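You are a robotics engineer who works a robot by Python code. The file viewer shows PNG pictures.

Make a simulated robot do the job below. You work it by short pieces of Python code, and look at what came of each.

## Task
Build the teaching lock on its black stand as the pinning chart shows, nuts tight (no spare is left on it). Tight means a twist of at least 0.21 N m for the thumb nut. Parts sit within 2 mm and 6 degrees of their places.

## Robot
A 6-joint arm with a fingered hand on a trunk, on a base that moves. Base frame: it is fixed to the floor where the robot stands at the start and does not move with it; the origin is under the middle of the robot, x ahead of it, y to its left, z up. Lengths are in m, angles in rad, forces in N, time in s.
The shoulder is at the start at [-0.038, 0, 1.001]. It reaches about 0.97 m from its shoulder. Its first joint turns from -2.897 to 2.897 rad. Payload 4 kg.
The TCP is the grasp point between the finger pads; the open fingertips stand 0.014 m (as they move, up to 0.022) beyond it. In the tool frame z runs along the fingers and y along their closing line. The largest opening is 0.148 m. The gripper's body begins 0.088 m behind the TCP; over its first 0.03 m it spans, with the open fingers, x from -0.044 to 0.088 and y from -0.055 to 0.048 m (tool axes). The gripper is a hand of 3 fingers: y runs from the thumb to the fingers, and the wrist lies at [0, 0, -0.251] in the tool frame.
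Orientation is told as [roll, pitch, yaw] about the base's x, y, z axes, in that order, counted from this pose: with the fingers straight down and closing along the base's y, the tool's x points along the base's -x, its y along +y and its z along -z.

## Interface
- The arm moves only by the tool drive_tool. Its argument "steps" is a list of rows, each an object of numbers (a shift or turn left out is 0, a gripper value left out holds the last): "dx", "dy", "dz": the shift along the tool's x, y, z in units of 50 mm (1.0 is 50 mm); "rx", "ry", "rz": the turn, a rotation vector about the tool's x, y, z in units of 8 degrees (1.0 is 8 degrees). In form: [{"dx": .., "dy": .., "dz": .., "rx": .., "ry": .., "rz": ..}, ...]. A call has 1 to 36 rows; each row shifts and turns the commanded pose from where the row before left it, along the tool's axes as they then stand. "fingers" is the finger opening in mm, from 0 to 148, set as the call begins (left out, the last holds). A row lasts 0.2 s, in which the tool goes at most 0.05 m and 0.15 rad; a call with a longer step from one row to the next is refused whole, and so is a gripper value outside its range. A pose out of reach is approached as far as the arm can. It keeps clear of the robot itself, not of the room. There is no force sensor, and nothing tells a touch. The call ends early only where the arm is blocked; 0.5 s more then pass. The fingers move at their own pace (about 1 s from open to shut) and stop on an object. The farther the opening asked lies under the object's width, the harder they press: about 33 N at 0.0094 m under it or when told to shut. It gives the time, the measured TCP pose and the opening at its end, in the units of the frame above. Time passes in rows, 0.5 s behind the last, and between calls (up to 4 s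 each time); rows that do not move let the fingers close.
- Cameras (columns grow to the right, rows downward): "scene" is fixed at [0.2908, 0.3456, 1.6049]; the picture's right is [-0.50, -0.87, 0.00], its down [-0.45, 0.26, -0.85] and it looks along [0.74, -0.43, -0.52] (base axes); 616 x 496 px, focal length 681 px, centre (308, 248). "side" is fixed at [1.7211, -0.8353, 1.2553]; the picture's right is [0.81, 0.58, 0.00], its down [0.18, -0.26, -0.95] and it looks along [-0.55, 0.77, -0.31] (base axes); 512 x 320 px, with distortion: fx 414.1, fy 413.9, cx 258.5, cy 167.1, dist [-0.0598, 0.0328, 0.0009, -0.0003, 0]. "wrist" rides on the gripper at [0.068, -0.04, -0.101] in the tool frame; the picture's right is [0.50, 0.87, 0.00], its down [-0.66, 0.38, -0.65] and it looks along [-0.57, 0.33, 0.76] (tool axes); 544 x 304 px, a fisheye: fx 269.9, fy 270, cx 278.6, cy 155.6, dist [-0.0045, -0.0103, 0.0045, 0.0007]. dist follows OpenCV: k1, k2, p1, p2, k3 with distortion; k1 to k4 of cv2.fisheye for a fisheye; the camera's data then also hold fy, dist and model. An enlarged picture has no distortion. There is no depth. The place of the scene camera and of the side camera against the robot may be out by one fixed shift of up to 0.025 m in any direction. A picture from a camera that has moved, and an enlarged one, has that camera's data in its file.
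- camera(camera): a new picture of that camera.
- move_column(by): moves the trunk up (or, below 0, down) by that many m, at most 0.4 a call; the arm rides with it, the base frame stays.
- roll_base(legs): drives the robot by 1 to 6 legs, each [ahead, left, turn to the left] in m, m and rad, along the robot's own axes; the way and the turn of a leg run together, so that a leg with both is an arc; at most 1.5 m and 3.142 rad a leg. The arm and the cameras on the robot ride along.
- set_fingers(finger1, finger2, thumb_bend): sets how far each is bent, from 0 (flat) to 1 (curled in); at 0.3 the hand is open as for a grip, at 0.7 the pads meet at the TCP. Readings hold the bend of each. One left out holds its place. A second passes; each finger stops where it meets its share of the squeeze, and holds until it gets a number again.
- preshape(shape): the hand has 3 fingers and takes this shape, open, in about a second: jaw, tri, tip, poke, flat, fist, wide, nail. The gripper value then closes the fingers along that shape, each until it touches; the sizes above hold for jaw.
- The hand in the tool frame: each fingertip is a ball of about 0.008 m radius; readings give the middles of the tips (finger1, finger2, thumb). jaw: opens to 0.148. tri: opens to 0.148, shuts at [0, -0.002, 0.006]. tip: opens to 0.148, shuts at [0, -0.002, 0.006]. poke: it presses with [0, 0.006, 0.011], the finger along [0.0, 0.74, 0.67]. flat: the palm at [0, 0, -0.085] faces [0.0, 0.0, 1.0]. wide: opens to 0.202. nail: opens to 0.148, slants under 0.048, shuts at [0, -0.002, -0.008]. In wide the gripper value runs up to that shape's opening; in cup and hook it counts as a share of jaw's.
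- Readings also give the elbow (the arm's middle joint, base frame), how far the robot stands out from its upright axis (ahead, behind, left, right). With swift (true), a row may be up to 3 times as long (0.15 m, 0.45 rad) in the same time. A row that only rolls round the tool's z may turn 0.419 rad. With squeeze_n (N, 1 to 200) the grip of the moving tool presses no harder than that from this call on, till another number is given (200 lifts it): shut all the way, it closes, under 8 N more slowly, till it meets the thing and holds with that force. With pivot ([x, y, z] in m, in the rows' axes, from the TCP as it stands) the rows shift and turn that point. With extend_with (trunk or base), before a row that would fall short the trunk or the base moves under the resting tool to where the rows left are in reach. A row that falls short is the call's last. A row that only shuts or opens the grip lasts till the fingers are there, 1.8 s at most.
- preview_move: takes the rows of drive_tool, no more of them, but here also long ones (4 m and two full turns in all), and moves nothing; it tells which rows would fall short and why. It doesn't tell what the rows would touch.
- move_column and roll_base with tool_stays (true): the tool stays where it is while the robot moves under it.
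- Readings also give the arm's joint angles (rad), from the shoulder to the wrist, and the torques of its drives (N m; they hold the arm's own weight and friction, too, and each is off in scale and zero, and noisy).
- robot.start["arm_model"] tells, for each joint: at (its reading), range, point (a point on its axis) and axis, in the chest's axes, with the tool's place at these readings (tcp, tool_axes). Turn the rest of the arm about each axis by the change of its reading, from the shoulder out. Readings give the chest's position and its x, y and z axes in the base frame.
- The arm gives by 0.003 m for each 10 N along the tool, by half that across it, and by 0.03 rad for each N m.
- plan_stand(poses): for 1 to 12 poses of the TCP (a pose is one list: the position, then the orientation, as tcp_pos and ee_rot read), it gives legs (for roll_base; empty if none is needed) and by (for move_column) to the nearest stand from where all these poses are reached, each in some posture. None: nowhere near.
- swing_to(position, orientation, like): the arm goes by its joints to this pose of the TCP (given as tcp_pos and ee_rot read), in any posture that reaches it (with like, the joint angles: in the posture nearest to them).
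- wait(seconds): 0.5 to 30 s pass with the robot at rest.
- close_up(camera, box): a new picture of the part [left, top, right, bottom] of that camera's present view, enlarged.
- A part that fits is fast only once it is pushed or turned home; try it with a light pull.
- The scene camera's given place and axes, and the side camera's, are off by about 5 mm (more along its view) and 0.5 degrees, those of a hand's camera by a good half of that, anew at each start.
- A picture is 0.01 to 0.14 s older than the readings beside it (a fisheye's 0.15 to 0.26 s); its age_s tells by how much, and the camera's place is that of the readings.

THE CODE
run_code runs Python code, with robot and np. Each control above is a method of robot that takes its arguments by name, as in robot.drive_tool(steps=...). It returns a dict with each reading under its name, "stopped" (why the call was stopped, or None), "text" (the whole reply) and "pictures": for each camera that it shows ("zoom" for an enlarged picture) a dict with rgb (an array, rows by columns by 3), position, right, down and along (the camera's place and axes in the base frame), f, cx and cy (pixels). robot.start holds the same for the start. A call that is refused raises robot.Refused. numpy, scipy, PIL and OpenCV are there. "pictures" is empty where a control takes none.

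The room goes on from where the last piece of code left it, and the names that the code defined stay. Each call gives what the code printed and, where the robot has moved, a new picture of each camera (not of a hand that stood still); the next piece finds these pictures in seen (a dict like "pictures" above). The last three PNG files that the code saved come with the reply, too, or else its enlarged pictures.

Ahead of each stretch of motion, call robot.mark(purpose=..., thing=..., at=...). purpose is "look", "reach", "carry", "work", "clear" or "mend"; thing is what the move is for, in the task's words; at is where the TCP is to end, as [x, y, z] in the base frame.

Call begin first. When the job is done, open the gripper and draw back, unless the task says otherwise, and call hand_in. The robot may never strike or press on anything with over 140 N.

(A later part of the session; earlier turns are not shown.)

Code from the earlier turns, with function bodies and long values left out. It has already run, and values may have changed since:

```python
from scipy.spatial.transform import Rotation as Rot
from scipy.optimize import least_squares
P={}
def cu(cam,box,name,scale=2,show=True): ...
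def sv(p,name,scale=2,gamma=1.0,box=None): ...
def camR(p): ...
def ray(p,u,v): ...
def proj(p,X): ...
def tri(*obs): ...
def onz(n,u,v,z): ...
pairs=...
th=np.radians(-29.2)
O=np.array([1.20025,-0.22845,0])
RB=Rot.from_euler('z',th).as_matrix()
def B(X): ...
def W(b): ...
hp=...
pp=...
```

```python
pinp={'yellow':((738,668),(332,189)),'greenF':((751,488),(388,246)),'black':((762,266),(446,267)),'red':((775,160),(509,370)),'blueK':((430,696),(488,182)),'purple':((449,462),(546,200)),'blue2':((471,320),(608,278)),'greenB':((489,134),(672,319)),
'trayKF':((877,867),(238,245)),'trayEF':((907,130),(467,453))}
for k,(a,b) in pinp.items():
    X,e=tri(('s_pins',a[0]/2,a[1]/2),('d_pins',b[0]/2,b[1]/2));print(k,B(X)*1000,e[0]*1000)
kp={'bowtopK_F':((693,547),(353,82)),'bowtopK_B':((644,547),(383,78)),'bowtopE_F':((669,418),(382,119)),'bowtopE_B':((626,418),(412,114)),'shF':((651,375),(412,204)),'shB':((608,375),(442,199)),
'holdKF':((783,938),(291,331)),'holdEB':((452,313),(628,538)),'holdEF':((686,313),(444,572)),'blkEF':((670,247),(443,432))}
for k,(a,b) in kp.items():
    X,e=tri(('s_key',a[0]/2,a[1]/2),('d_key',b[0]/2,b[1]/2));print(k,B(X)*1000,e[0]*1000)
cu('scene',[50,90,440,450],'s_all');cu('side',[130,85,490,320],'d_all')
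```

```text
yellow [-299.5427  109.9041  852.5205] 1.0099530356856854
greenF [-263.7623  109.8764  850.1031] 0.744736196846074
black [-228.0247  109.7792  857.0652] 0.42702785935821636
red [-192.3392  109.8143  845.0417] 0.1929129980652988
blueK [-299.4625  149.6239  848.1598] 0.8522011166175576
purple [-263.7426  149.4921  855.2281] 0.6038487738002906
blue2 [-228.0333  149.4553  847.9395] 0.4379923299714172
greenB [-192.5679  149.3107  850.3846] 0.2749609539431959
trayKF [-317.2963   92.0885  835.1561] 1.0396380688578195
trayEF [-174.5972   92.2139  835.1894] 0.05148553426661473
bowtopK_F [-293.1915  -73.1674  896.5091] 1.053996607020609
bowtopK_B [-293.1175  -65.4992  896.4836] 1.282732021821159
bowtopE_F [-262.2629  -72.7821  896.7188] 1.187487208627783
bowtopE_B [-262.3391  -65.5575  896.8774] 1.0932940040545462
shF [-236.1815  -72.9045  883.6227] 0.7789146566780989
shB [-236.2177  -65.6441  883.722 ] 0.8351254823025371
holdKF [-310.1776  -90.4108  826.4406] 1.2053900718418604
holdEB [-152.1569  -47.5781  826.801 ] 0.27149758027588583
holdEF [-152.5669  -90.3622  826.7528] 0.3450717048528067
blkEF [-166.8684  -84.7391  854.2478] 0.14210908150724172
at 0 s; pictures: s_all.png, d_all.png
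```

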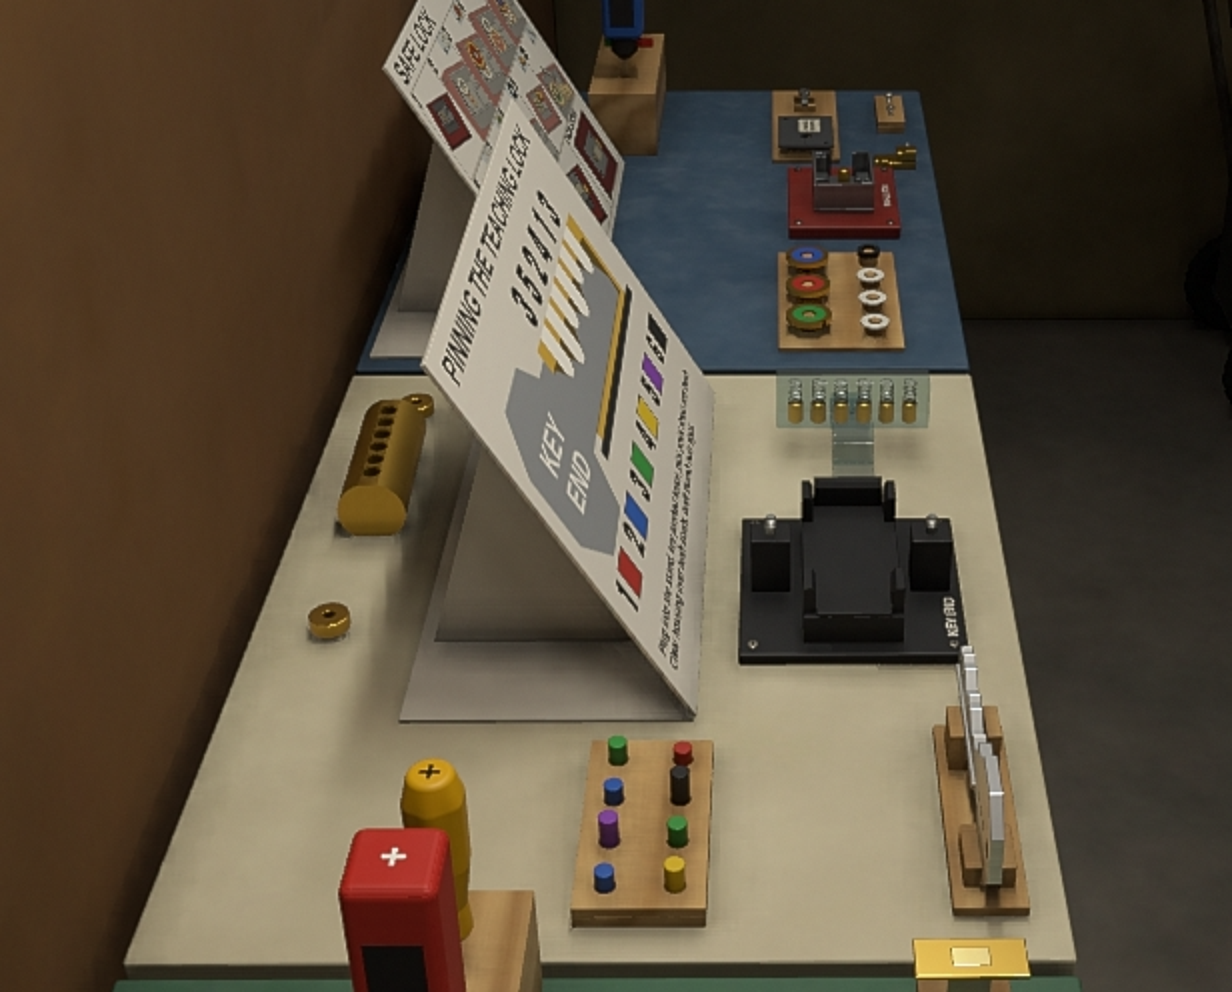

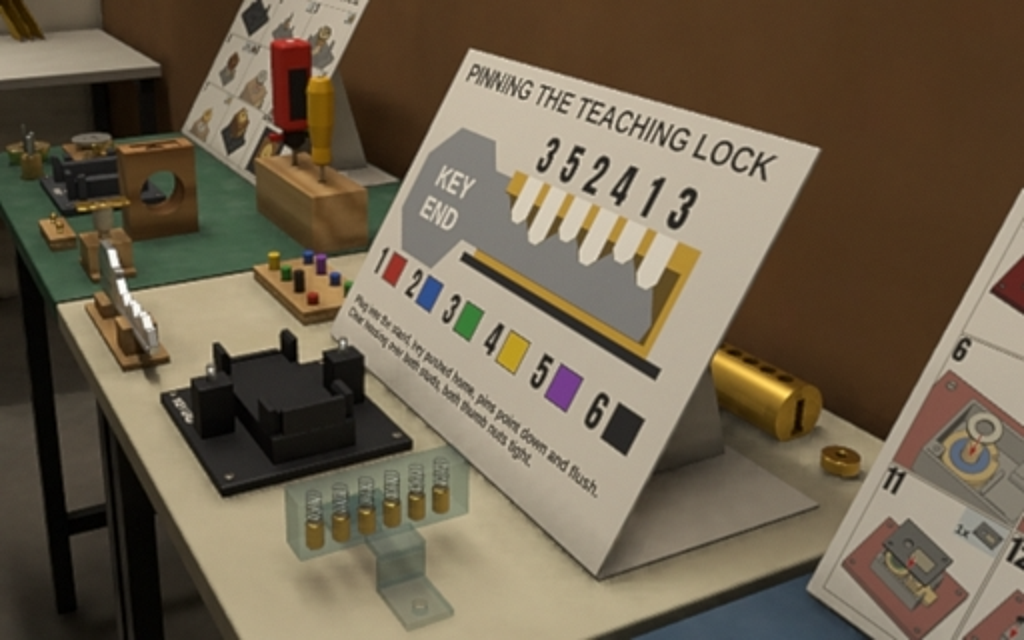

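```python
ap={'chTopK':((424,362),(471,49)),'chTopE':((513,95),(821,149)),'chBotK':((696,715),(332,334)),'chBotE':((715,397),(599,576)),'tabKF':((1075,960),(58,305)),'screwdr':((430,770),(320,79)),'drv':((394,856),(291,41))}
for k,(a,b) in ap.items():
    X,e=tri(('s_all',a[0]/2,a[1]/2),('d_all',b[0]/2,b[1]/2));print(k,B(X)*1000,e[0]*1000)
zt=0.821
for k,(u,v) in {'tabKB':(125,963),'tabEB':(356,376),'tabEF':(970,375),'chbaseKB':(401,720),'wallblue':(470,95)}.items(): print(k,B(onz('s_all',u/2,v/2,zt))*1000)
print('chbaseEB',B(onz('d_all',819/2,506/2,zt))*1000)
print('nut2',B(onz('s_all',328/2,613/2,0.836))*1000)
print('plug ends',B(onz('s_plug',425/2,535/2,0.867))*1000,B(onz('s_plug',528/2,157/2,0.867))*1000,B(onz('s_plug',437/2,473/2,0.867))*1000,B(onz('s_plug',514/2,204/2,0.867))*1000)
print('robot in B',B([0,0,0]), 'cams',B(P['s_all']['position']),B(P['d_all']['position']))
r=robot.camera(camera='scene');P['scene0']=r['pictures']['scene'];sv(P['scene0'],'scene0',2,0.6)
r=robot.camera(camera='side');P['side0']=r['pictures']['side'];sv(P['side0'],'side0',2,0.6)
r=robot.camera(camera='wrist');P['wrist0']=r['pictures']['wrist'];sv(P['wrist0'],'wrist0',2,0.7)
```

```text
chTopK [-139.4658  251.3012 1086.1306] 0.0036173964371780977
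chTopE [ 280.385   248.6732 1086.1483] 2.206523154587381
chBotK [-137.1227  104.8145  824.9699] 1.0264798415926413
chBotE [276.7771 104.1668 823.0978] 5.226092703686705
tabKF [-341.1346 -112.2346  817.416 ] 1.2500432793768255
screwdr [-407.0121  212.9557 1016.0334] 2.5475319746282867
drv [-494.8273  212.2156 1046.8615] 2.0546715255649137
tabKB [-338.8961  411.7359  821.    ]
tabEB [314.5726 404.2525 821.    ]
tabEF [ 308.7204 -115.5445  821.    ]
chbaseKB [-135.2103  293.4927  821.    ]
wallblue [965.2588 392.8949 821.    ]
chbaseEB [274.0002 301.5809 821.    ]
nut2 [-39.9715 356.9025 836.    ]
plug ends [ 71.6911 345.484  867.    ] [195.5863 349.0724 867.    ] [ 90.7829 346.8541 867.    ] [179.1445 348.8063 867.    ]
robot in B [-1.1592 -0.3861  0.    ] cams [-1.0739  0.0574  1.6049] [ 0.7507 -0.2756  1.2553]
at 0 s; pictures: scene0.png, side0.png, wrist0.png
```

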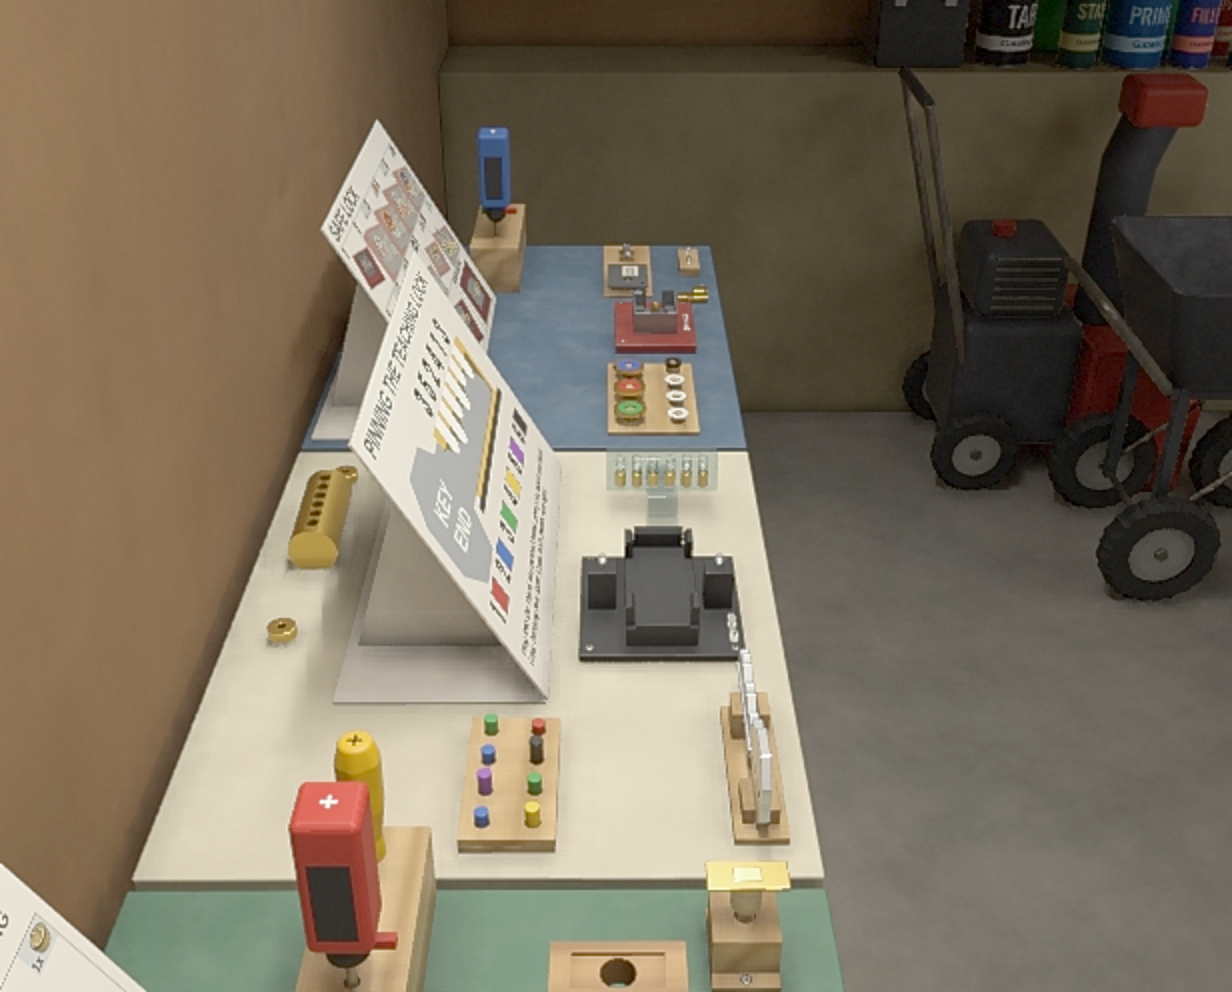

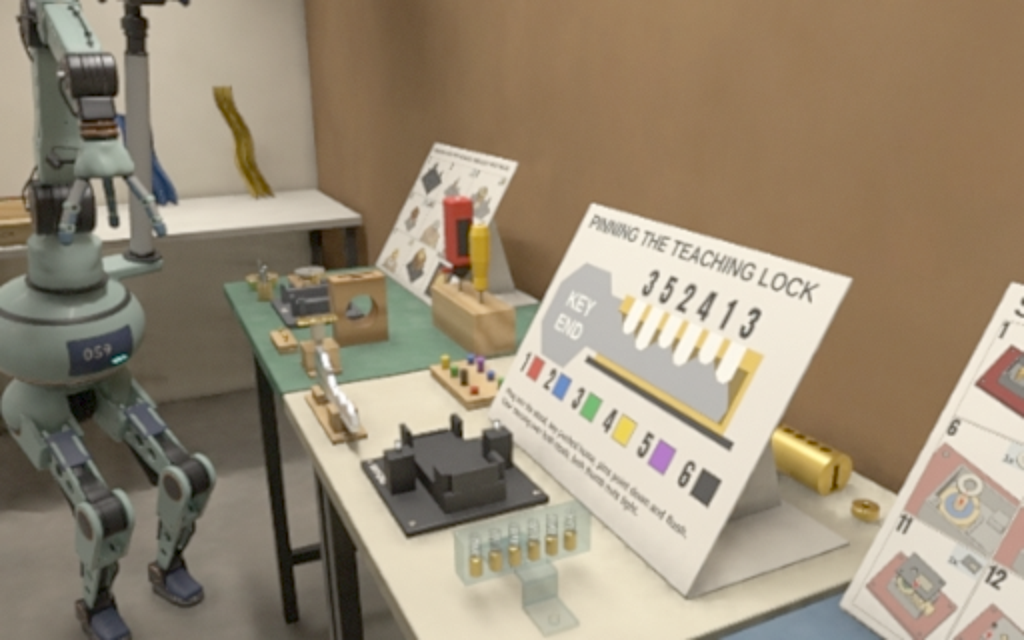

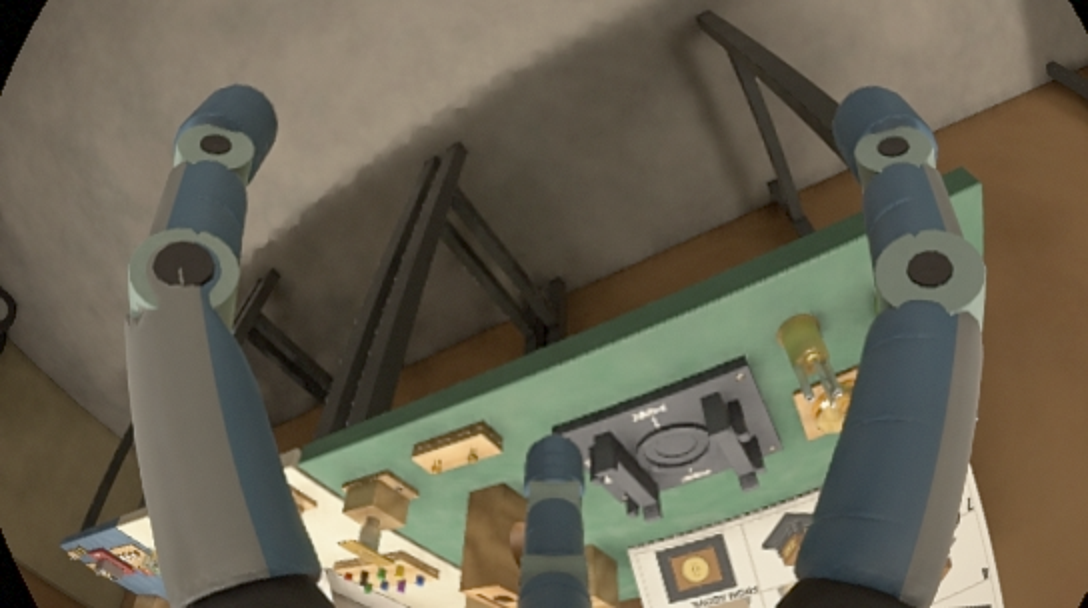

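```python
CORR=[]
def addc(d,sn,dn,skip=()):
    for k,(a,b) in d.items():
        if k in skip: continue
        CORR.append((k,sn,a,dn,b))
addc(pairs,'s_stand','d_stand',('lipF','scrKB','scrEF','scrEB','plEF','plEB'));addc(hp,'s_hous','d_hous');addc(pp,'s_plug','d_plug');addc(pinp,'s_pins','d_pins',('greenB',));addc(kp,'s_key','d_key');addc(ap,'s_all','d_all',('chBotE','chBotK','tabKF','screwdr','drv'))
CAL={'s':np.zeros(6),'d':np.zeros(6)}
def adj(p,x):
    q=dict(p);R=Rot.from_rotvec(x[3:]).as_matrix()@camR(p)
    q['position']=np.array(p['position'])+x[:3];q['right'],q['down'],q['along']=R.T;return q
def resid(x,ret=False):
    r=[];X={}
    for k,sn,a,dn,b in CORR:
        ps=adj(P[sn],x[:6]);pd=adj(P[dn],x[6:12])
        Xk,e=tri((ps,a[0]/2,a[1]/2),(pd,b[0]/2,b[1]/2));X[k]=Xk
        o1,d1=ray(ps,a[0]/2,a[1]/2);o2,d2=ray(pd,b[0]/2,b[1]/2);n=np.cross(d1,d2);n/=np.linalg.norm(n)
        r.append((o1-o2)@n/0.0004)
    def samez(ks,s=0.0003):
        z=np.array([X[k][2] for k in ks]);r.extend((z-z.mean())/s)
    samez(['studF','studB'],0.0002);samez(['postF_KF','postF_EF','postF_EB','postB_EB','postB_EF','postB_KF']);samez(['top_KF','top_EF','top_EB','top_KB']);samez(['h1','h2','h3','h4']);samez(['blueK','blue2']);samez(['chTopK','chTopE'],0.001);samez(['holdKF','holdEB','holdEF']);samez(['trayKF','trayEF'])
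    r.extend(x[0:3]/0.005);r.extend(x[3:6]/0.008);r.extend(x[6:9]/0.005);r.extend(x[9:12]/0.008)
    return X if ret else np.array(r)
s=least_squares(resid,np.zeros(12),loss='soft_l1',x_scale=0.005);print(s.x,s.cost);print(np.round(resid(s.x),1))
CAL['s']=s.x[:6];CAL['d']=s.x[6:]
X=resid(s.x,True)
O=(X['studF']+X['studB'])/2;O[2]=0;d=X['studB']-X['studF'];th=np.arctan2(d[1],d[0])-np.pi/2;RB=Rot.from_euler('z',th).as_matrix();print(O,np.degrees(th))
for k in X: print(k,np.round(B(X[k])*1000,1))
```

```text
[-0.     -0.0005  0.0001  0.0006 -0.001   0.0047  0.      0.0005 -0.0001 -0.0064  0.0051 -0.0087] 12.295829493655814
[ 0.4  0.2  1.8 -0.2  1.8  0.2 -0.7 -1.7 -1.  -1.   0.2 -1.   0.8 -0.1  0.6  0.3  0.5 -0.7 -0.5 -0.3  0.2 -0.1 -0.3  0.5  0.3  0.2 -0.2  0.  -0.  -0.1  0.4
 -0.  -0.5 -1.1  0.   0.6  0.1 -0.2  0.   0.7  1.4 -1.7 -0.4  0.5  0.2 -0.   0.  -1.1  0.1  0.  -0.2  0.9  0.3 -0.1  0.4 -1.   0.7  0.1 -0.2 -0.1  0.2  0.3
 -0.3 -0.2  0.2  0.1 -0.6  0.5 -0.1  0.1 -0.  -0.1  0.   0.1 -0.1  0.6  0.   0.1 -0.  -0.8  0.6 -1.1]
[ 1.2047 -0.2258  0.    ] -29.55455922405708
studF [ -0.  -55.7 885. ]
studB [ -0.   55.7 885. ]
scrKF [-72.6 -67.8 830.5]
postF_KF [-11.3 -69.2 871. ]
postF_EF [ 11.1 -68.7 871.4]
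postF_EB [ 11.4 -42.  871.4]
postB_EB [ 11.6  69.2 871.3]
postB_EF [ 11.1  42.3 871.6]
postB_KF [-11.4  42.1 871.4]
wallTopF [ 70.6 -24.2 871.4]
wallTopB [ 70.9  24.9 871.3]
lipB [-63.3  24.5 853.4]
top_KF [185.7 -67.1 883.5]
top_EF [207.5 -66.8 883.7]
top_EB [208.5  51.7 883.3]
top_KB [185.2  51.8 883.8]
bot_KF [184.8 -66.9 844.1]
bot_EF [207.6 -66.9 844. ]
bot_EB [208.1  51.9 844.1]
h1 [181.6 353.6 863.5]
h2 [163.7 353.  863.3]
h3 [145.8 352.4 863.4]
h4 [127.9 351.7 863.5]
nut1 [248.2 346.5 832.9]
yellow [-299.4  108.6  850.7]
greenF [-263.7  108.7  848.3]
black [-227.9  108.8  855.3]
red [-192.3  109.   843.3]
blueK [-299.4  148.4  846. ]
purple [-263.6  148.5  853.1]
blue2 [-228.   148.6  845.8]
trayKF [-317.3   90.6  833.5]
trayEF [-174.6   91.4  833.6]
bowtopK_F [-293.3  -74.3  896.5]
bowtopK_B [-293.2  -66.7  896.4]
bowtopE_F [-262.3  -73.8  896.7]
bowtopE_B [-262.4  -66.6  896.7]
shF [-236.3  -73.9  883.5]
shB [-236.3  -66.6  883.6]
holdKF [-310.5  -91.9  826.6]
holdEB [-152.3  -48.4  826.5]
holdEF [-152.7  -91.2  826.8]
blkEF [-167.   -85.5  854.2]
chTopK [-137.6  251.8 1083.3]
chTopE [ 279.5  251.9 1083.7]
at 0 s; pictures: none, as the robot has not moved
```

```python
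def A(n):
    p=P[n]
    if np.linalg.norm(np.array(p['position'])-[1.7211,-0.8353,1.2553])<1e-3: return adj(p,CAL['d'])
    if np.linalg.norm(np.array(p['position'])-[0.2908,0.3456,1.6049])<1e-3: return adj(p,CAL['s'])
    return p
def onB(n,U,V,ax,val,sc=2):
    o,d=ray(A(n),U/sc,V/sc);o=B(o);d=d@RB
    return np.round((o+d*(val/1000-o[ax])/d[ax])*1000,1)
def triB(a,b,sc=2):
    X,e=tri((A(a[0]),a[1]/sc,a[2]/sc),(A(b[0]),b[1]/sc,b[2]/sc));return np.round(B(X)*1000,1),np.round(e[0]*1000,2)
print('tray bottom',onB('s_pins',878,947,0,-317.3),onB('s_pins',878,906,0,-317.3))
print('plate',onB('s_stand',130,885,0,-82),onB('s_stand',130,932,0,-82))
print('stand floor',onB('s_stand',456,238,0,63.5),onB('s_stand',752,238,0,63.5), onB('d_stand',444,411,1,-32),onB('d_stand',449,506,1,-32))
print('guides',triB(('s_stand',403,128),('d_stand',750,228)),triB(('s_stand',809,127),('d_stand',428,302)),triB(('s_stand',856,598),('d_stand',211,41)))
print('guide inner',onB('s_stand',465,706,0,-63),onB('s_stand',800,706,0,-63),onB('s_stand',465,615,0,-63),onB('s_stand',447,599,0,-63),onB('s_stand',413,599,0,-63),onB('s_stand',413,724,0,-68))
print('stud',onB('s_stand',243,300,0,0),onB('s_stand',291,300,0,0),onB('s_stand',267,332,0,-4),onB('s_stand',250,281,0,0),onB('s_stand',284,281,0,0))
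# housing, front face of the strap
print('strap',triB(('s_hous',702,396),('d_hous',595,609)),triB(('s_hous',533,394),('d_hous',742,562)))
for v0 in (-22.5,):
  for uv in [(465,330),(499,392),(510,389),(499,480),(510,492),(500,497),(595,609),(598,627)]: print(uv,onB('d_hous',*uv,1,v0))
for uv in [(603,287),(654,340),(653,453),(742,562),(742,581)]: print(uv,onB('d_hous',*uv,1,8))
print('hole',onB('d_hous',635,542,2,825),onB('d_hous',610,544,2,825),onB('d_hous',660,540,2,825))
print('nut1',onB('d_plug',628,530,2,833),onB('d_plug',787,545,2,833),onB('d_plug',684,528,2,833),onB('d_plug',733,526,2,833),onB('d_plug',707,527,2,833))
print('plug face',[onB('d_plug',*uv,0,200) for uv in [(535,318),(566,309),(513,432),(560,416),(510,456),(556,441),(478,479),(585,448),(527,273),(573,254)]])
print('plug back',[onB('s_plug',*uv,0,73.5) for uv in [(289,640),(587,660),(385,535),(468,533),(362,755),(535,754)]])
```

```text
tray bottom [-317.3   90.9  819.3] [-317.3   90.7  826.6]
plate [-82.   76.5 829.5] [-82.   76.6 820.4]
stand floor [ 63.5  24.9 851.1] [ 63.5 -24.3 850.9] [ 68.7 -32.  848.7] [ 69.3 -32.  828.4]
guides (array([ 65.9,  33.8, 871.3]), np.float64(0.12)) (array([ 66.1, -33.3, 871.1]), np.float64(0.06)) (array([-66. , -33.7, 871.2]), np.float64(0.11))
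guide inner [-63.   25.3 848.9] [-63.  -25.9 848.8] [-63.   25.5 866.1] [-63.   28.2 869.1] [-63.   33.4 869.1] [-68.   33.4 849.3]
stud [  0.   59.5 881.5] [  0.   52.  881.5] [ -4.   55.7 878.1] [  0.   58.4 885.1] [  0.  53. 885.]
strap (array([269.5, -25. , 826.4]), np.float64(0.27)) (array([269.8,   6.6, 826.6]), np.float64(0.64))
(465, 330) [207.6 -22.5 848.2]
(499, 392) [223.1 -22.5 843.5]
(510, 389) [228.  -22.5 847.3]
(499, 480) [222.8 -22.5 822.8]
(510, 492) [227.7 -22.5 823.4]
(500, 497) [223.2 -22.5 819.1]
(595, 609) [264.2 -22.5 821.6]
(598, 627) [265.4 -22.5 818.5]
(603, 287) [208.6   8.  849.8]
(654, 340) [230.4   8.  850.6]
(653, 453) [230.4   8.  824.4]
(742, 562) [266.3   8.  823.3]
(742, 581) [266.4   8.  819. ]
hole [254.   -8.6 825. ] [252.4 -13.2 825. ] [255.6  -4.  825. ]
nut1 [242.5 331.9 833. ] [259.6 354.1 833. ] [246.6 341.8 833. ] [250.2 350.6 833. ] [248.3 346.  833. ]
plug face [array([200. , 348.7, 853.6]), array([200. , 356.9, 853.7]), array([200. , 346.6, 829. ]), array([200. , 359.1, 829.5]), array([200. , 346.7, 823.6]), array([200. , 358.9, 823.9]), array([200. , 338.6, 820.5]), array([200. , 367.3, 820.3]), array([200. , 345. , 864.3]), array([200. , 356.9, 865.7])]
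plug back [array([ 73.5, 374.2, 842.5]), array([ 73.5, 324.8, 838.3]), array([ 73.5, 355.7, 863.4]), array([ 73.5, 341.9, 863.7]), array([ 73.5, 364.9, 819.2]), array([ 73.5, 335.6, 819.3])]
at 0 s; pictures: none, as the robot has not moved
```

```python
R0=np.diag([-1.,1,-1])
def e2R(e): return Rot.from_euler('xyz',e).as_matrix()@R0
def R2e(R): return Rot.from_matrix(R@R0.T).as_euler('xyz')
def Rb(yaw_deg): return RB@Rot.from_euler('z',np.radians(yaw_deg)).as_matrix()@R0   # yaw 0: tool y = +v (fingers at wall side)
def pose(b,R): return list(map(float,W(np.array(b)/1000)))+list(map(float,R2e(R)))
poses=[pose([137,340,845],Rb(0)),pose([137,340,1150],Rb(0)),pose([248,346,830],Rb(0)),pose([-40,357,830],Rb(0))]
for ps in (poses[:1],poses[:3],poses,poses+[pose([-299,108,850],Rb(0)),pose([-280,-70,870],Rb(0)),pose([0,-56,890],Rb(0))]):
    r=robot.plan_stand(poses=ps);print(r['text'])
cu('side',[0,0,140,140],'d_rob1',show=False);sv(P['d_rob1'],'d_rob1',2,0.7)
cu('side',[0,100,220,320],'d_rob2',show=False);sv(P['d_rob2'],'d_rob2',2,0.7)
cu('side',[10,55,100,125],'d_rob3',show=False);sv(P['d_rob3'],'d_rob3',2,0.7)
```

```text
legs: [[1.125, -0.375, 0.0], [0.0, 0.0, 1.047]]
by: 0.0
legs: [[1.2, -0.225, 0.0], [0.0, 0.0, 1.571]]
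by: -0.1
legs: [[1.2, -0.225, 0.0], [0.0, 0.0, 1.571]]
by: -0.1
legs: None
by: None
at 0 s; pictures: scene, wrist, side, d_rob1.png, d_rob2.png, d_rob3.png
```

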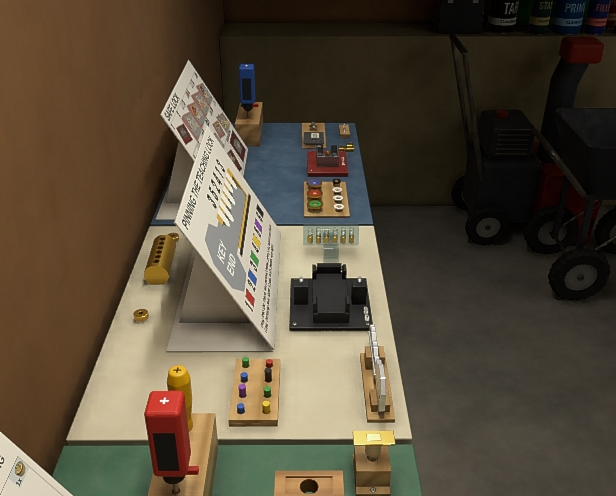

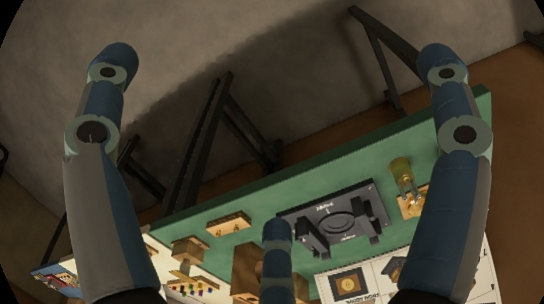

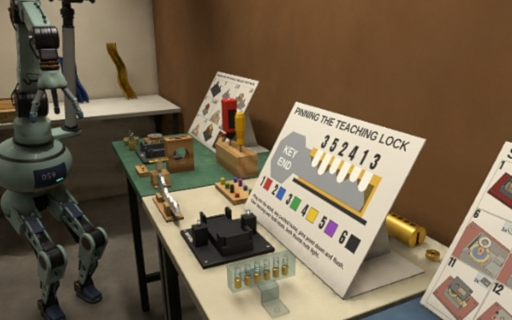

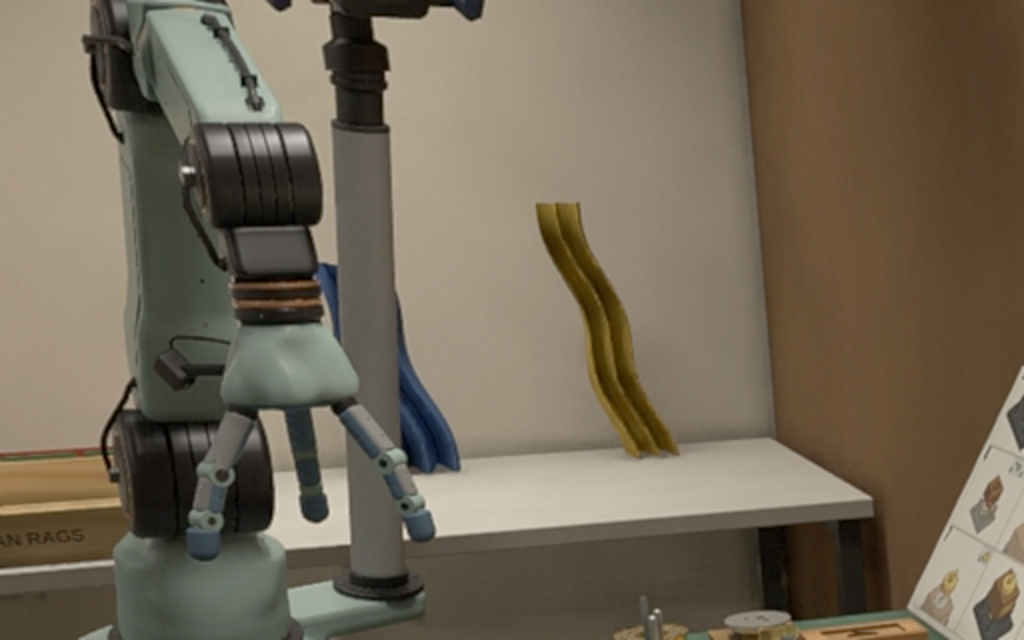

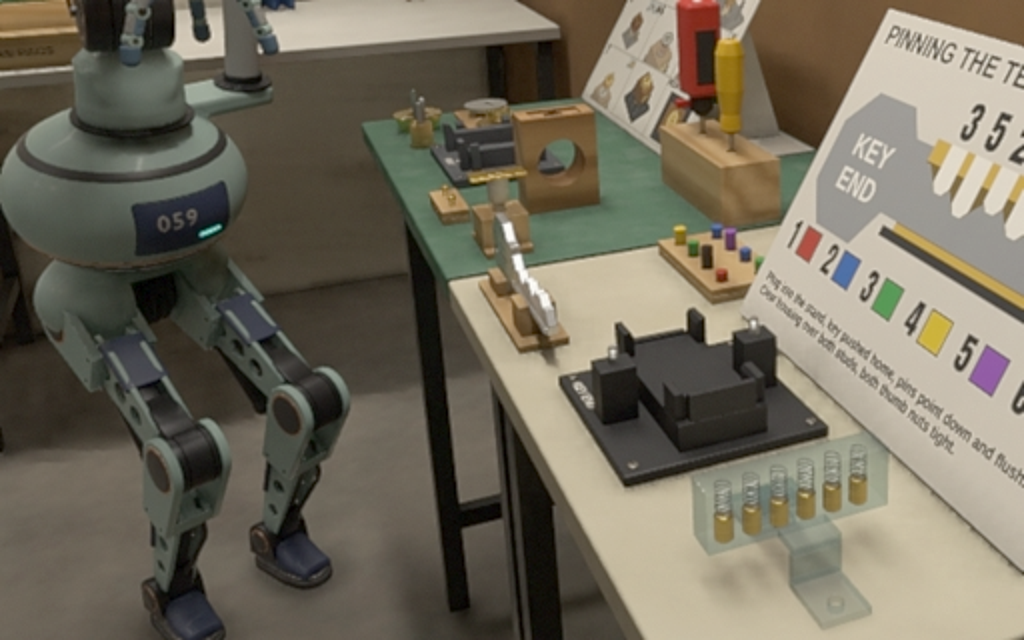

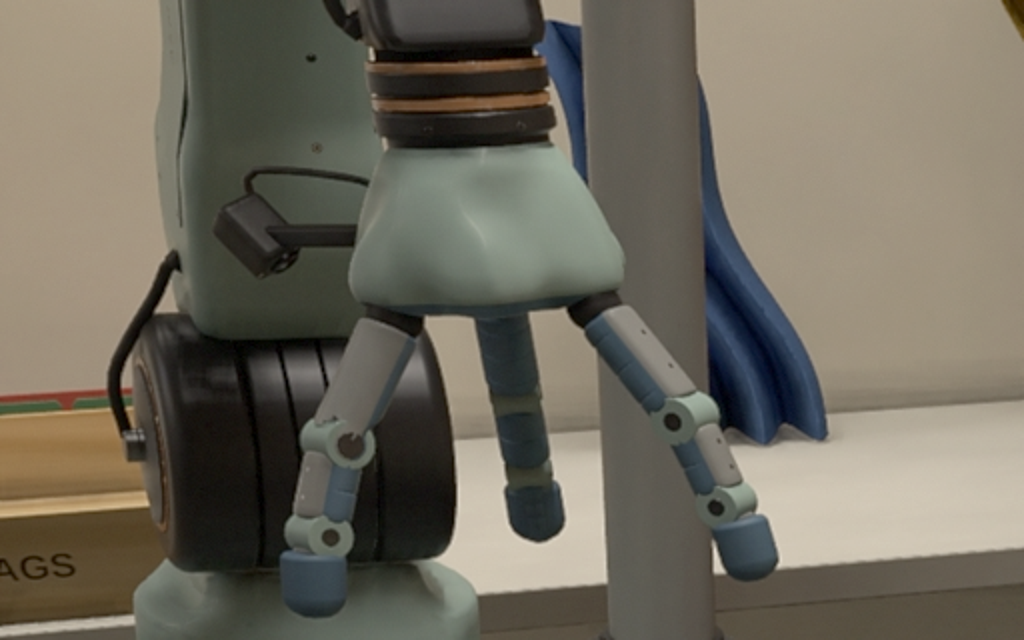

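```python
print('wall foot',[onB('wrist0',*uv,2,0) for uv in [(580,288),(680,247),(780,207),(960,130),(1040,97),(400,372)]])
print('green front edge',[onB('wrist0',*uv,2,819) for uv in [(300,472),(600,345),(980,183)]])
print('brace',onB('s_all',436,641,2,823),onB('d_plug',254,524,2,823), onB('s_all',476,441,0,-60),onB('d_plug',198,168,0,205))
print('chart2',triB(('s_all',384,65),('side0',1012,284)),triB(('s_all',371,356),('side0',1012,284)),onB('side0',841,606,2,823),onB('s_all',371,356,2,821))
print('table legs',onB('side0',290,620,2,0),onB('wrist0',455,145,2,0),onB('wrist0',705,15,2,0),onB('wrist0',272,272,2,0))
def onW(n,U,V,ax,val,sc=2):
    o,d=ray(A(n),U/sc,V/sc);return np.round(o+d*(val-o[ax])/d[ax],3)
print('feet',onW('d_rob2',320,583,2,0),onW('d_rob2',255,565,2,0),onW('d_rob2',150,622,2,0))
for y in (0.12,0.15): print('knee',onW('d_rob2',310,405,1,y),onW('d_rob2',185,462,1,-y))
print('belly front',onW('d_rob2',182,218,1,0),onW('d_rob2',130,55,1,0))
print('wrist motor',onW('d_rob1',188,175,1,-0.165),onW('d_rob1',255,175,0,0.3775))
tips=[np.array(robot.start['tcp_pos'])+e2R(robot.start['ee_rot'])@np.array(t) for t in robot.start['fingertips']]
print(proj(A('d_rob3'),np.array(tips))*2, proj(A('d_rob1'),np.array([[0.3775,-0.1186,1.266],robot.start['elbow'],[-0.038,0,1.001]]))*2)
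cu('side',[255,240,345,320],'t1',show=False)
cu('scene',[60,230,250,380],'s_back',show=False);sv(P['s_back'],'s_back',2,0.6)
cu('side',[330,150,512,310],'d_back',show=False);sv(P['d_back'],'d_back',2,0.6)
```

```text
wall foot [array([-418.1,  408.6,    0. ]), array([-701.9,  420.3,    0. ]), array([-978.9,  433.4,    0. ]), array([-1547.4,   441.8,     0. ]), array([-1874. ,   449.6,     0. ]), array([228.6, 415.2,   0. ])]
green front edge [array([-303.8, -100.9,  819. ]), array([-694.3, -115.2,  819. ]), array([-1024.2,  -110.2,   819. ])]
brace [-58.8 283.1 823. ] [197.  283.6 823. ] [-60.  241.7 982.9] [205.  252.6 908.8]
chart2 (array([ 345.9,  361.9, 1082.9]), np.float64(0.59)) (array([250.3, 414.3, 974.3]), np.float64(98.98)) [346.2 213.2 823. ] [345.7 403.  821. ]
table legs [-960.6  -66.4    0. ] [-376.9  -91.7    0. ] [-988.6  -86.8    0. ] [297.8 -88.4   0. ]
feet [0.096 0.1   0.   ] [-0.042  0.066  0.   ] [-0.044 -0.118  0.   ]
knee [0.113 0.12  0.336] [ 0.179 -0.12   0.373]
knee [0.063 0.15  0.307] [ 0.243 -0.15   0.41 ]
belly front [0.052 0.    0.68 ] [-0.012 -0.     0.917]
wrist motor [ 0.403 -0.165  1.244] [ 0.377 -0.105  1.243]
[[493.4724 471.7612]
 [701.747  509.5474]
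 [267.3617 542.6117]] [[230.4513 140.4458]
 [139.4006  24.2383]
 [171.4734 449.1316]]
at 0 s; pictures: s_back.png, d_back.png
```

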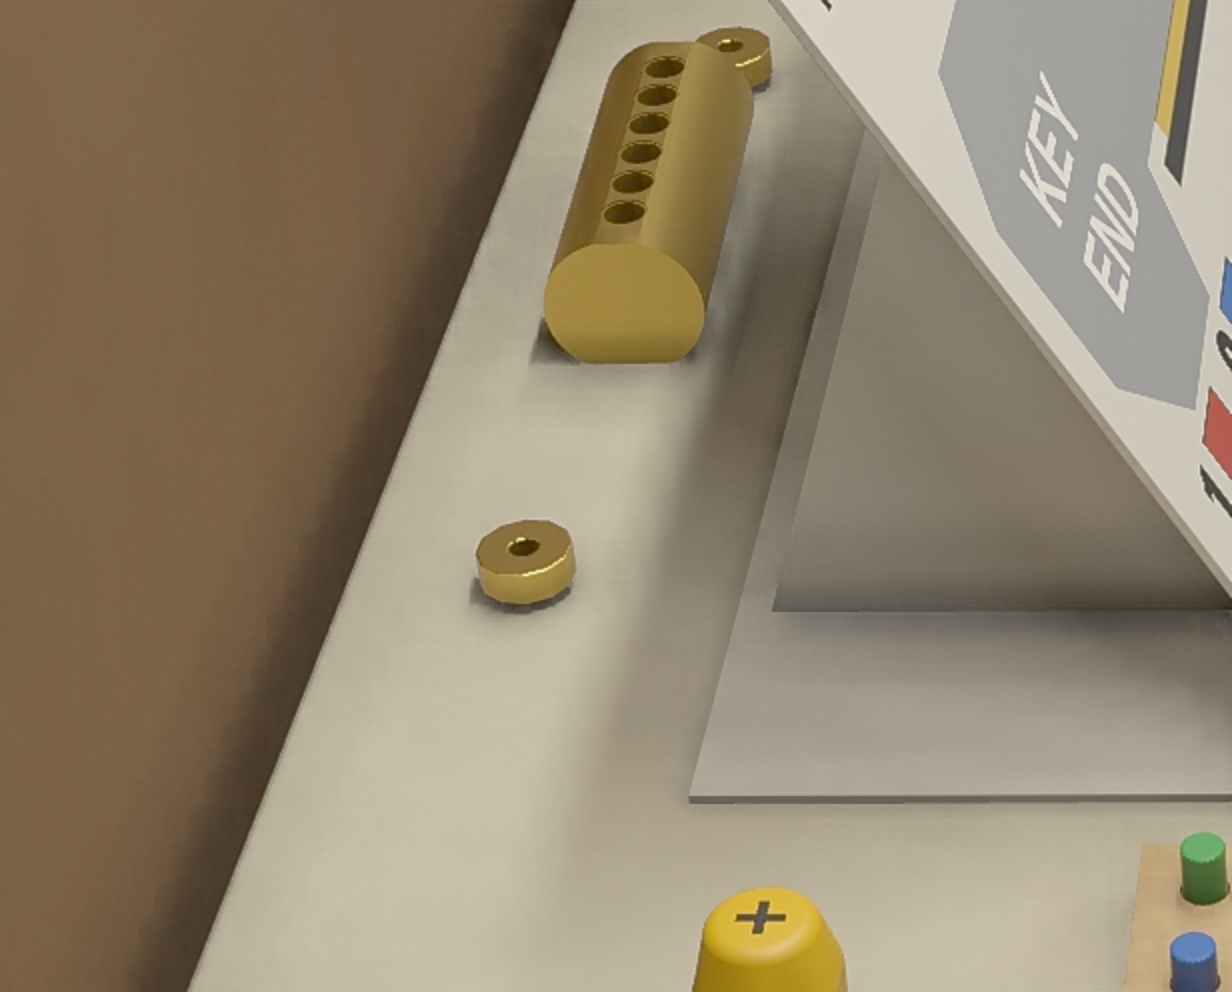

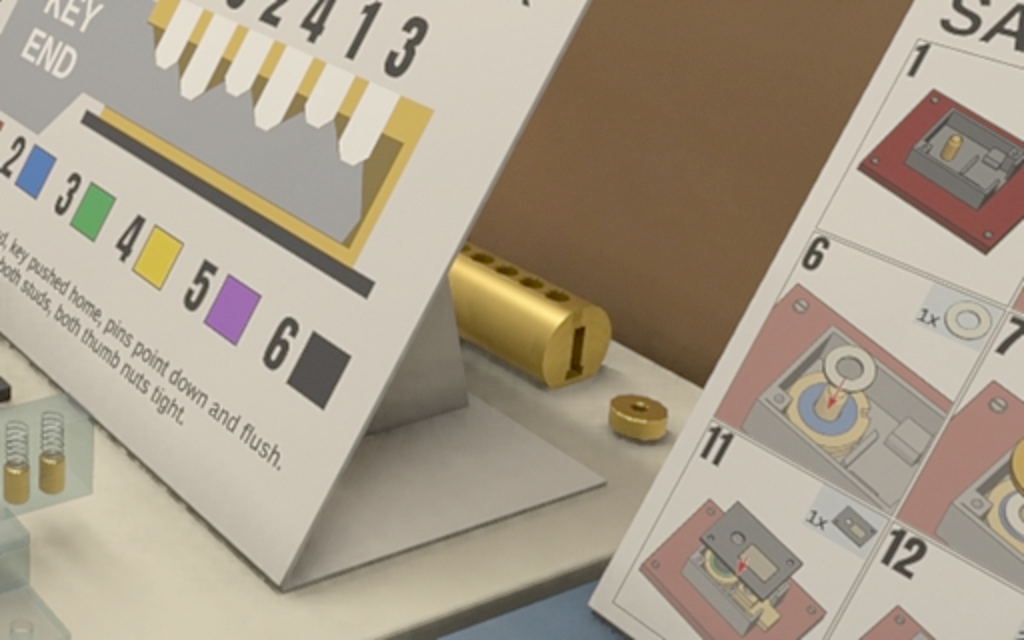

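```python
LOG=[]
def show(r,full=False):
    global S
    S=r;LOG.append({k:v for k,v in r.items() if k not in('pictures','text')})
    if full: print(r['text'])
    else: print('t',r['clock'],'stop',r['stopped'],'tcpB',np.round(B(r['tcp_pos'])*1000,1),'rot',r['ee_rot'],'open',r['opening'],'q',r['joint angles'])
    return r
robot.mark(purpose='reach',thing='plug',at=[float(x) for x in W([0.13,0.33,0.86])])
r=show(robot.move_column(by=0.165),True)
cu('side',[0,0,140,140],'d_rob1b',show=False);sv(P['d_rob1b'],'d_rob1b',2,0.7)
cu('side',[0,80,240,320],'d_rob2b',show=False);sv(P['d_rob2b'],'d_rob2b',2,0.7)
```

```text
clock: 2.6
tcp_pos: [0.3744, -0.1205, 1.1783]
ee_rot: [-0.001, -0.005, 0.0]
opening: 0.1479
shape: jaw
bend: [0.3, 0.3, 0.3]
fingertips: [[0.0711, 0.041, 0.0057], [-0.0711, 0.0406, 0.0064], [0.0002, -0.0822, 0.006]]
joint angles: [0.319, 0.019, 0.0, 1.899, 0.026, 1.152, -1.899]
joint torques: [0.65, -8.66, -0.14, -4.52, -0.01, 0.0, -0.03]
elbow: [0.0672, -0.0173, 1.5366]
trunk travel left (down, up): [-0.315, 0.002]
robot x, y, heading: [-0.0017, -0.0004, -0.002]
stands out: [0.457, 0.26, 0.34, 0.26]
chest position: [-0.0404, 0.0, 1.1692]
chest axes: [[0.9974, 0.0, -0.0725], [0.0, 1.0, 0.0], [0.0725, 0.0, 0.9974]]
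at 3 s; pictures: scene, wrist, side, d_rob1b.png, d_rob2b.png
```

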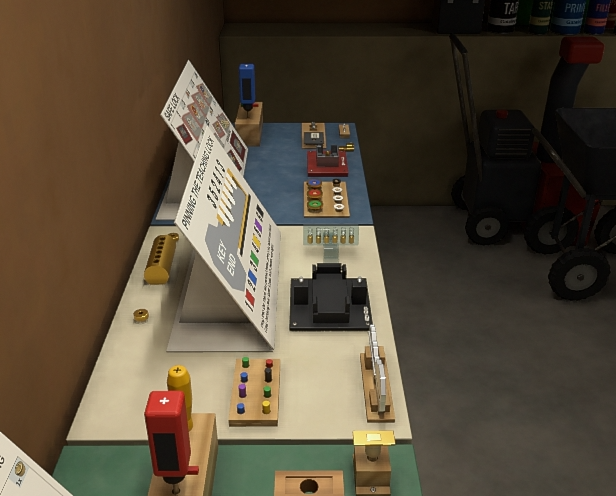

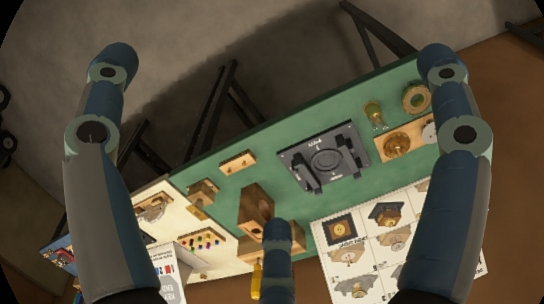

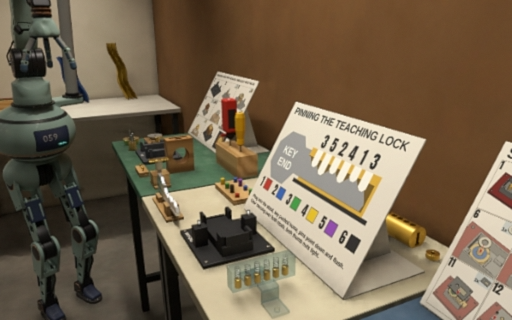

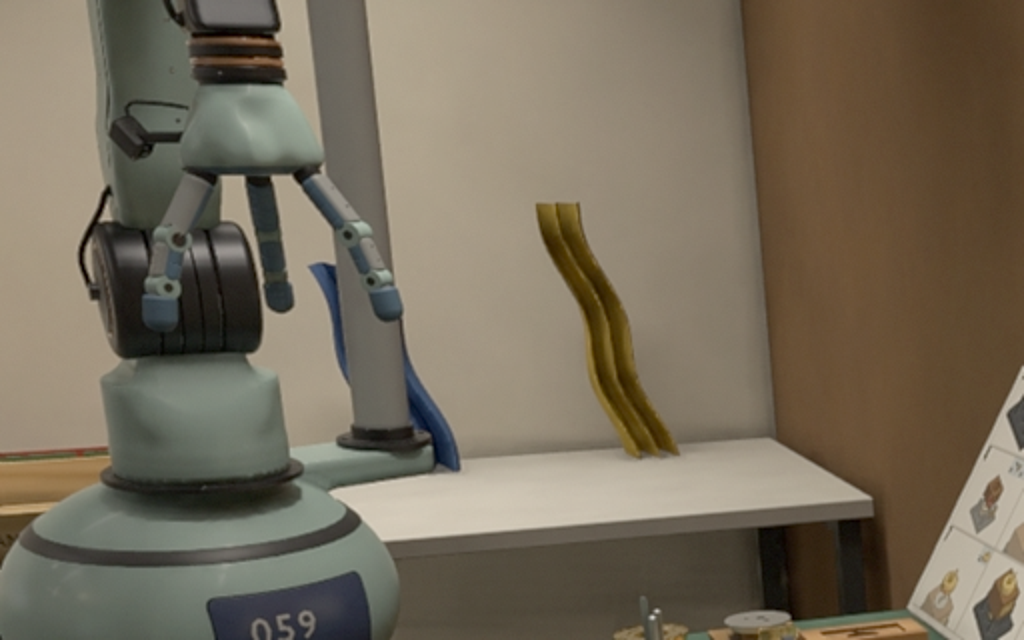

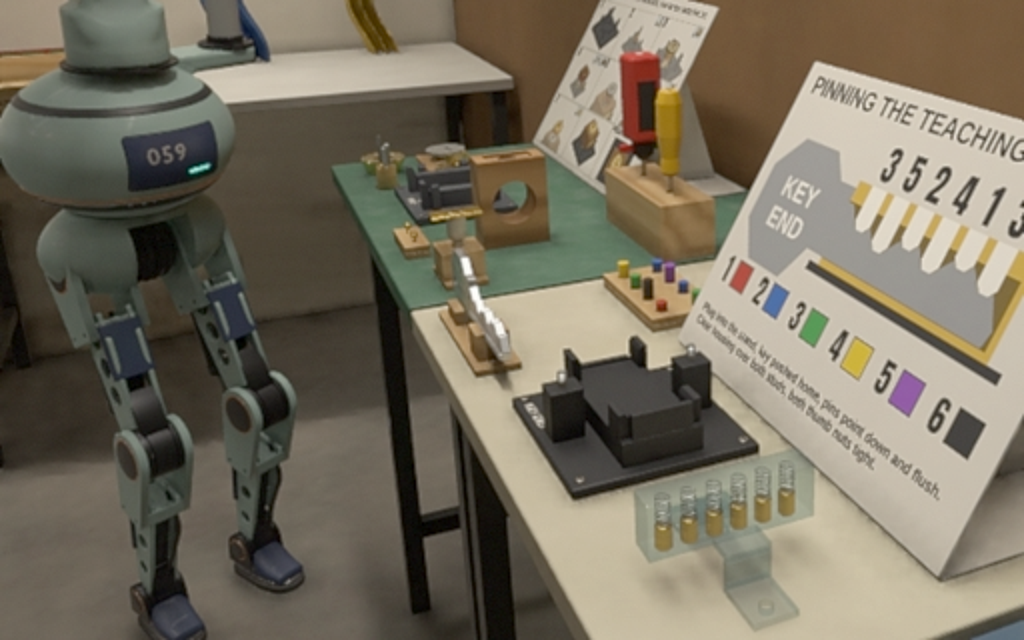

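```python
cu('wrist',[120,170,290,290],'w1a',show=False);sv(P['w1a'],'w1a',2,1.0)
cu('side',[10,10,80,60],'d_rob3b',show=False);sv(P['d_rob3b'],'d_rob3b',2,0.7)
print({k:v for k,v in P['w1a'].items() if k!='rgb'})
print(np.round(proj(P['w1a'],np.array([X[k] for k in ['yellow','greenF','black','red','blueK','purple','blue2','holdKF','chTopK']]))*2))
def tipsW(r): return np.array([np.array(r['tcp_pos'])+e2R(r['ee_rot'])@np.array(t) for t in r['fingertips']])
print(proj(A('d_rob3b'),tipsW(S))*2)
```

```text
{'position': array([ 0.3041, -0.1601,  1.2816]), 'right': array([-0.5005,  0.8657, -0.0027]), 'down': array([0.6531, 0.3796, 0.6553]), 'along': array([ 0.5683,  0.3262, -0.7553]), 'f': 686.4, 'cx': 512.0, 'cy': 36.5, 'age_s': 0.159}
[[ 683.  493.]
 [ 635.  506.]
 [ 586.  534.]
 [ 546.  532.]
 [ 728.  518.]
 [ 678.  546.]
 [ 635.  550.]
 [ 447.  249.]
 [ 538. 1089.]]
[[505.936  623.5718]
 [797.9598 640.1419]
 [169.3664 659.939 ]]
at 3 s; pictures: w1a.png, d_rob3b.png
```

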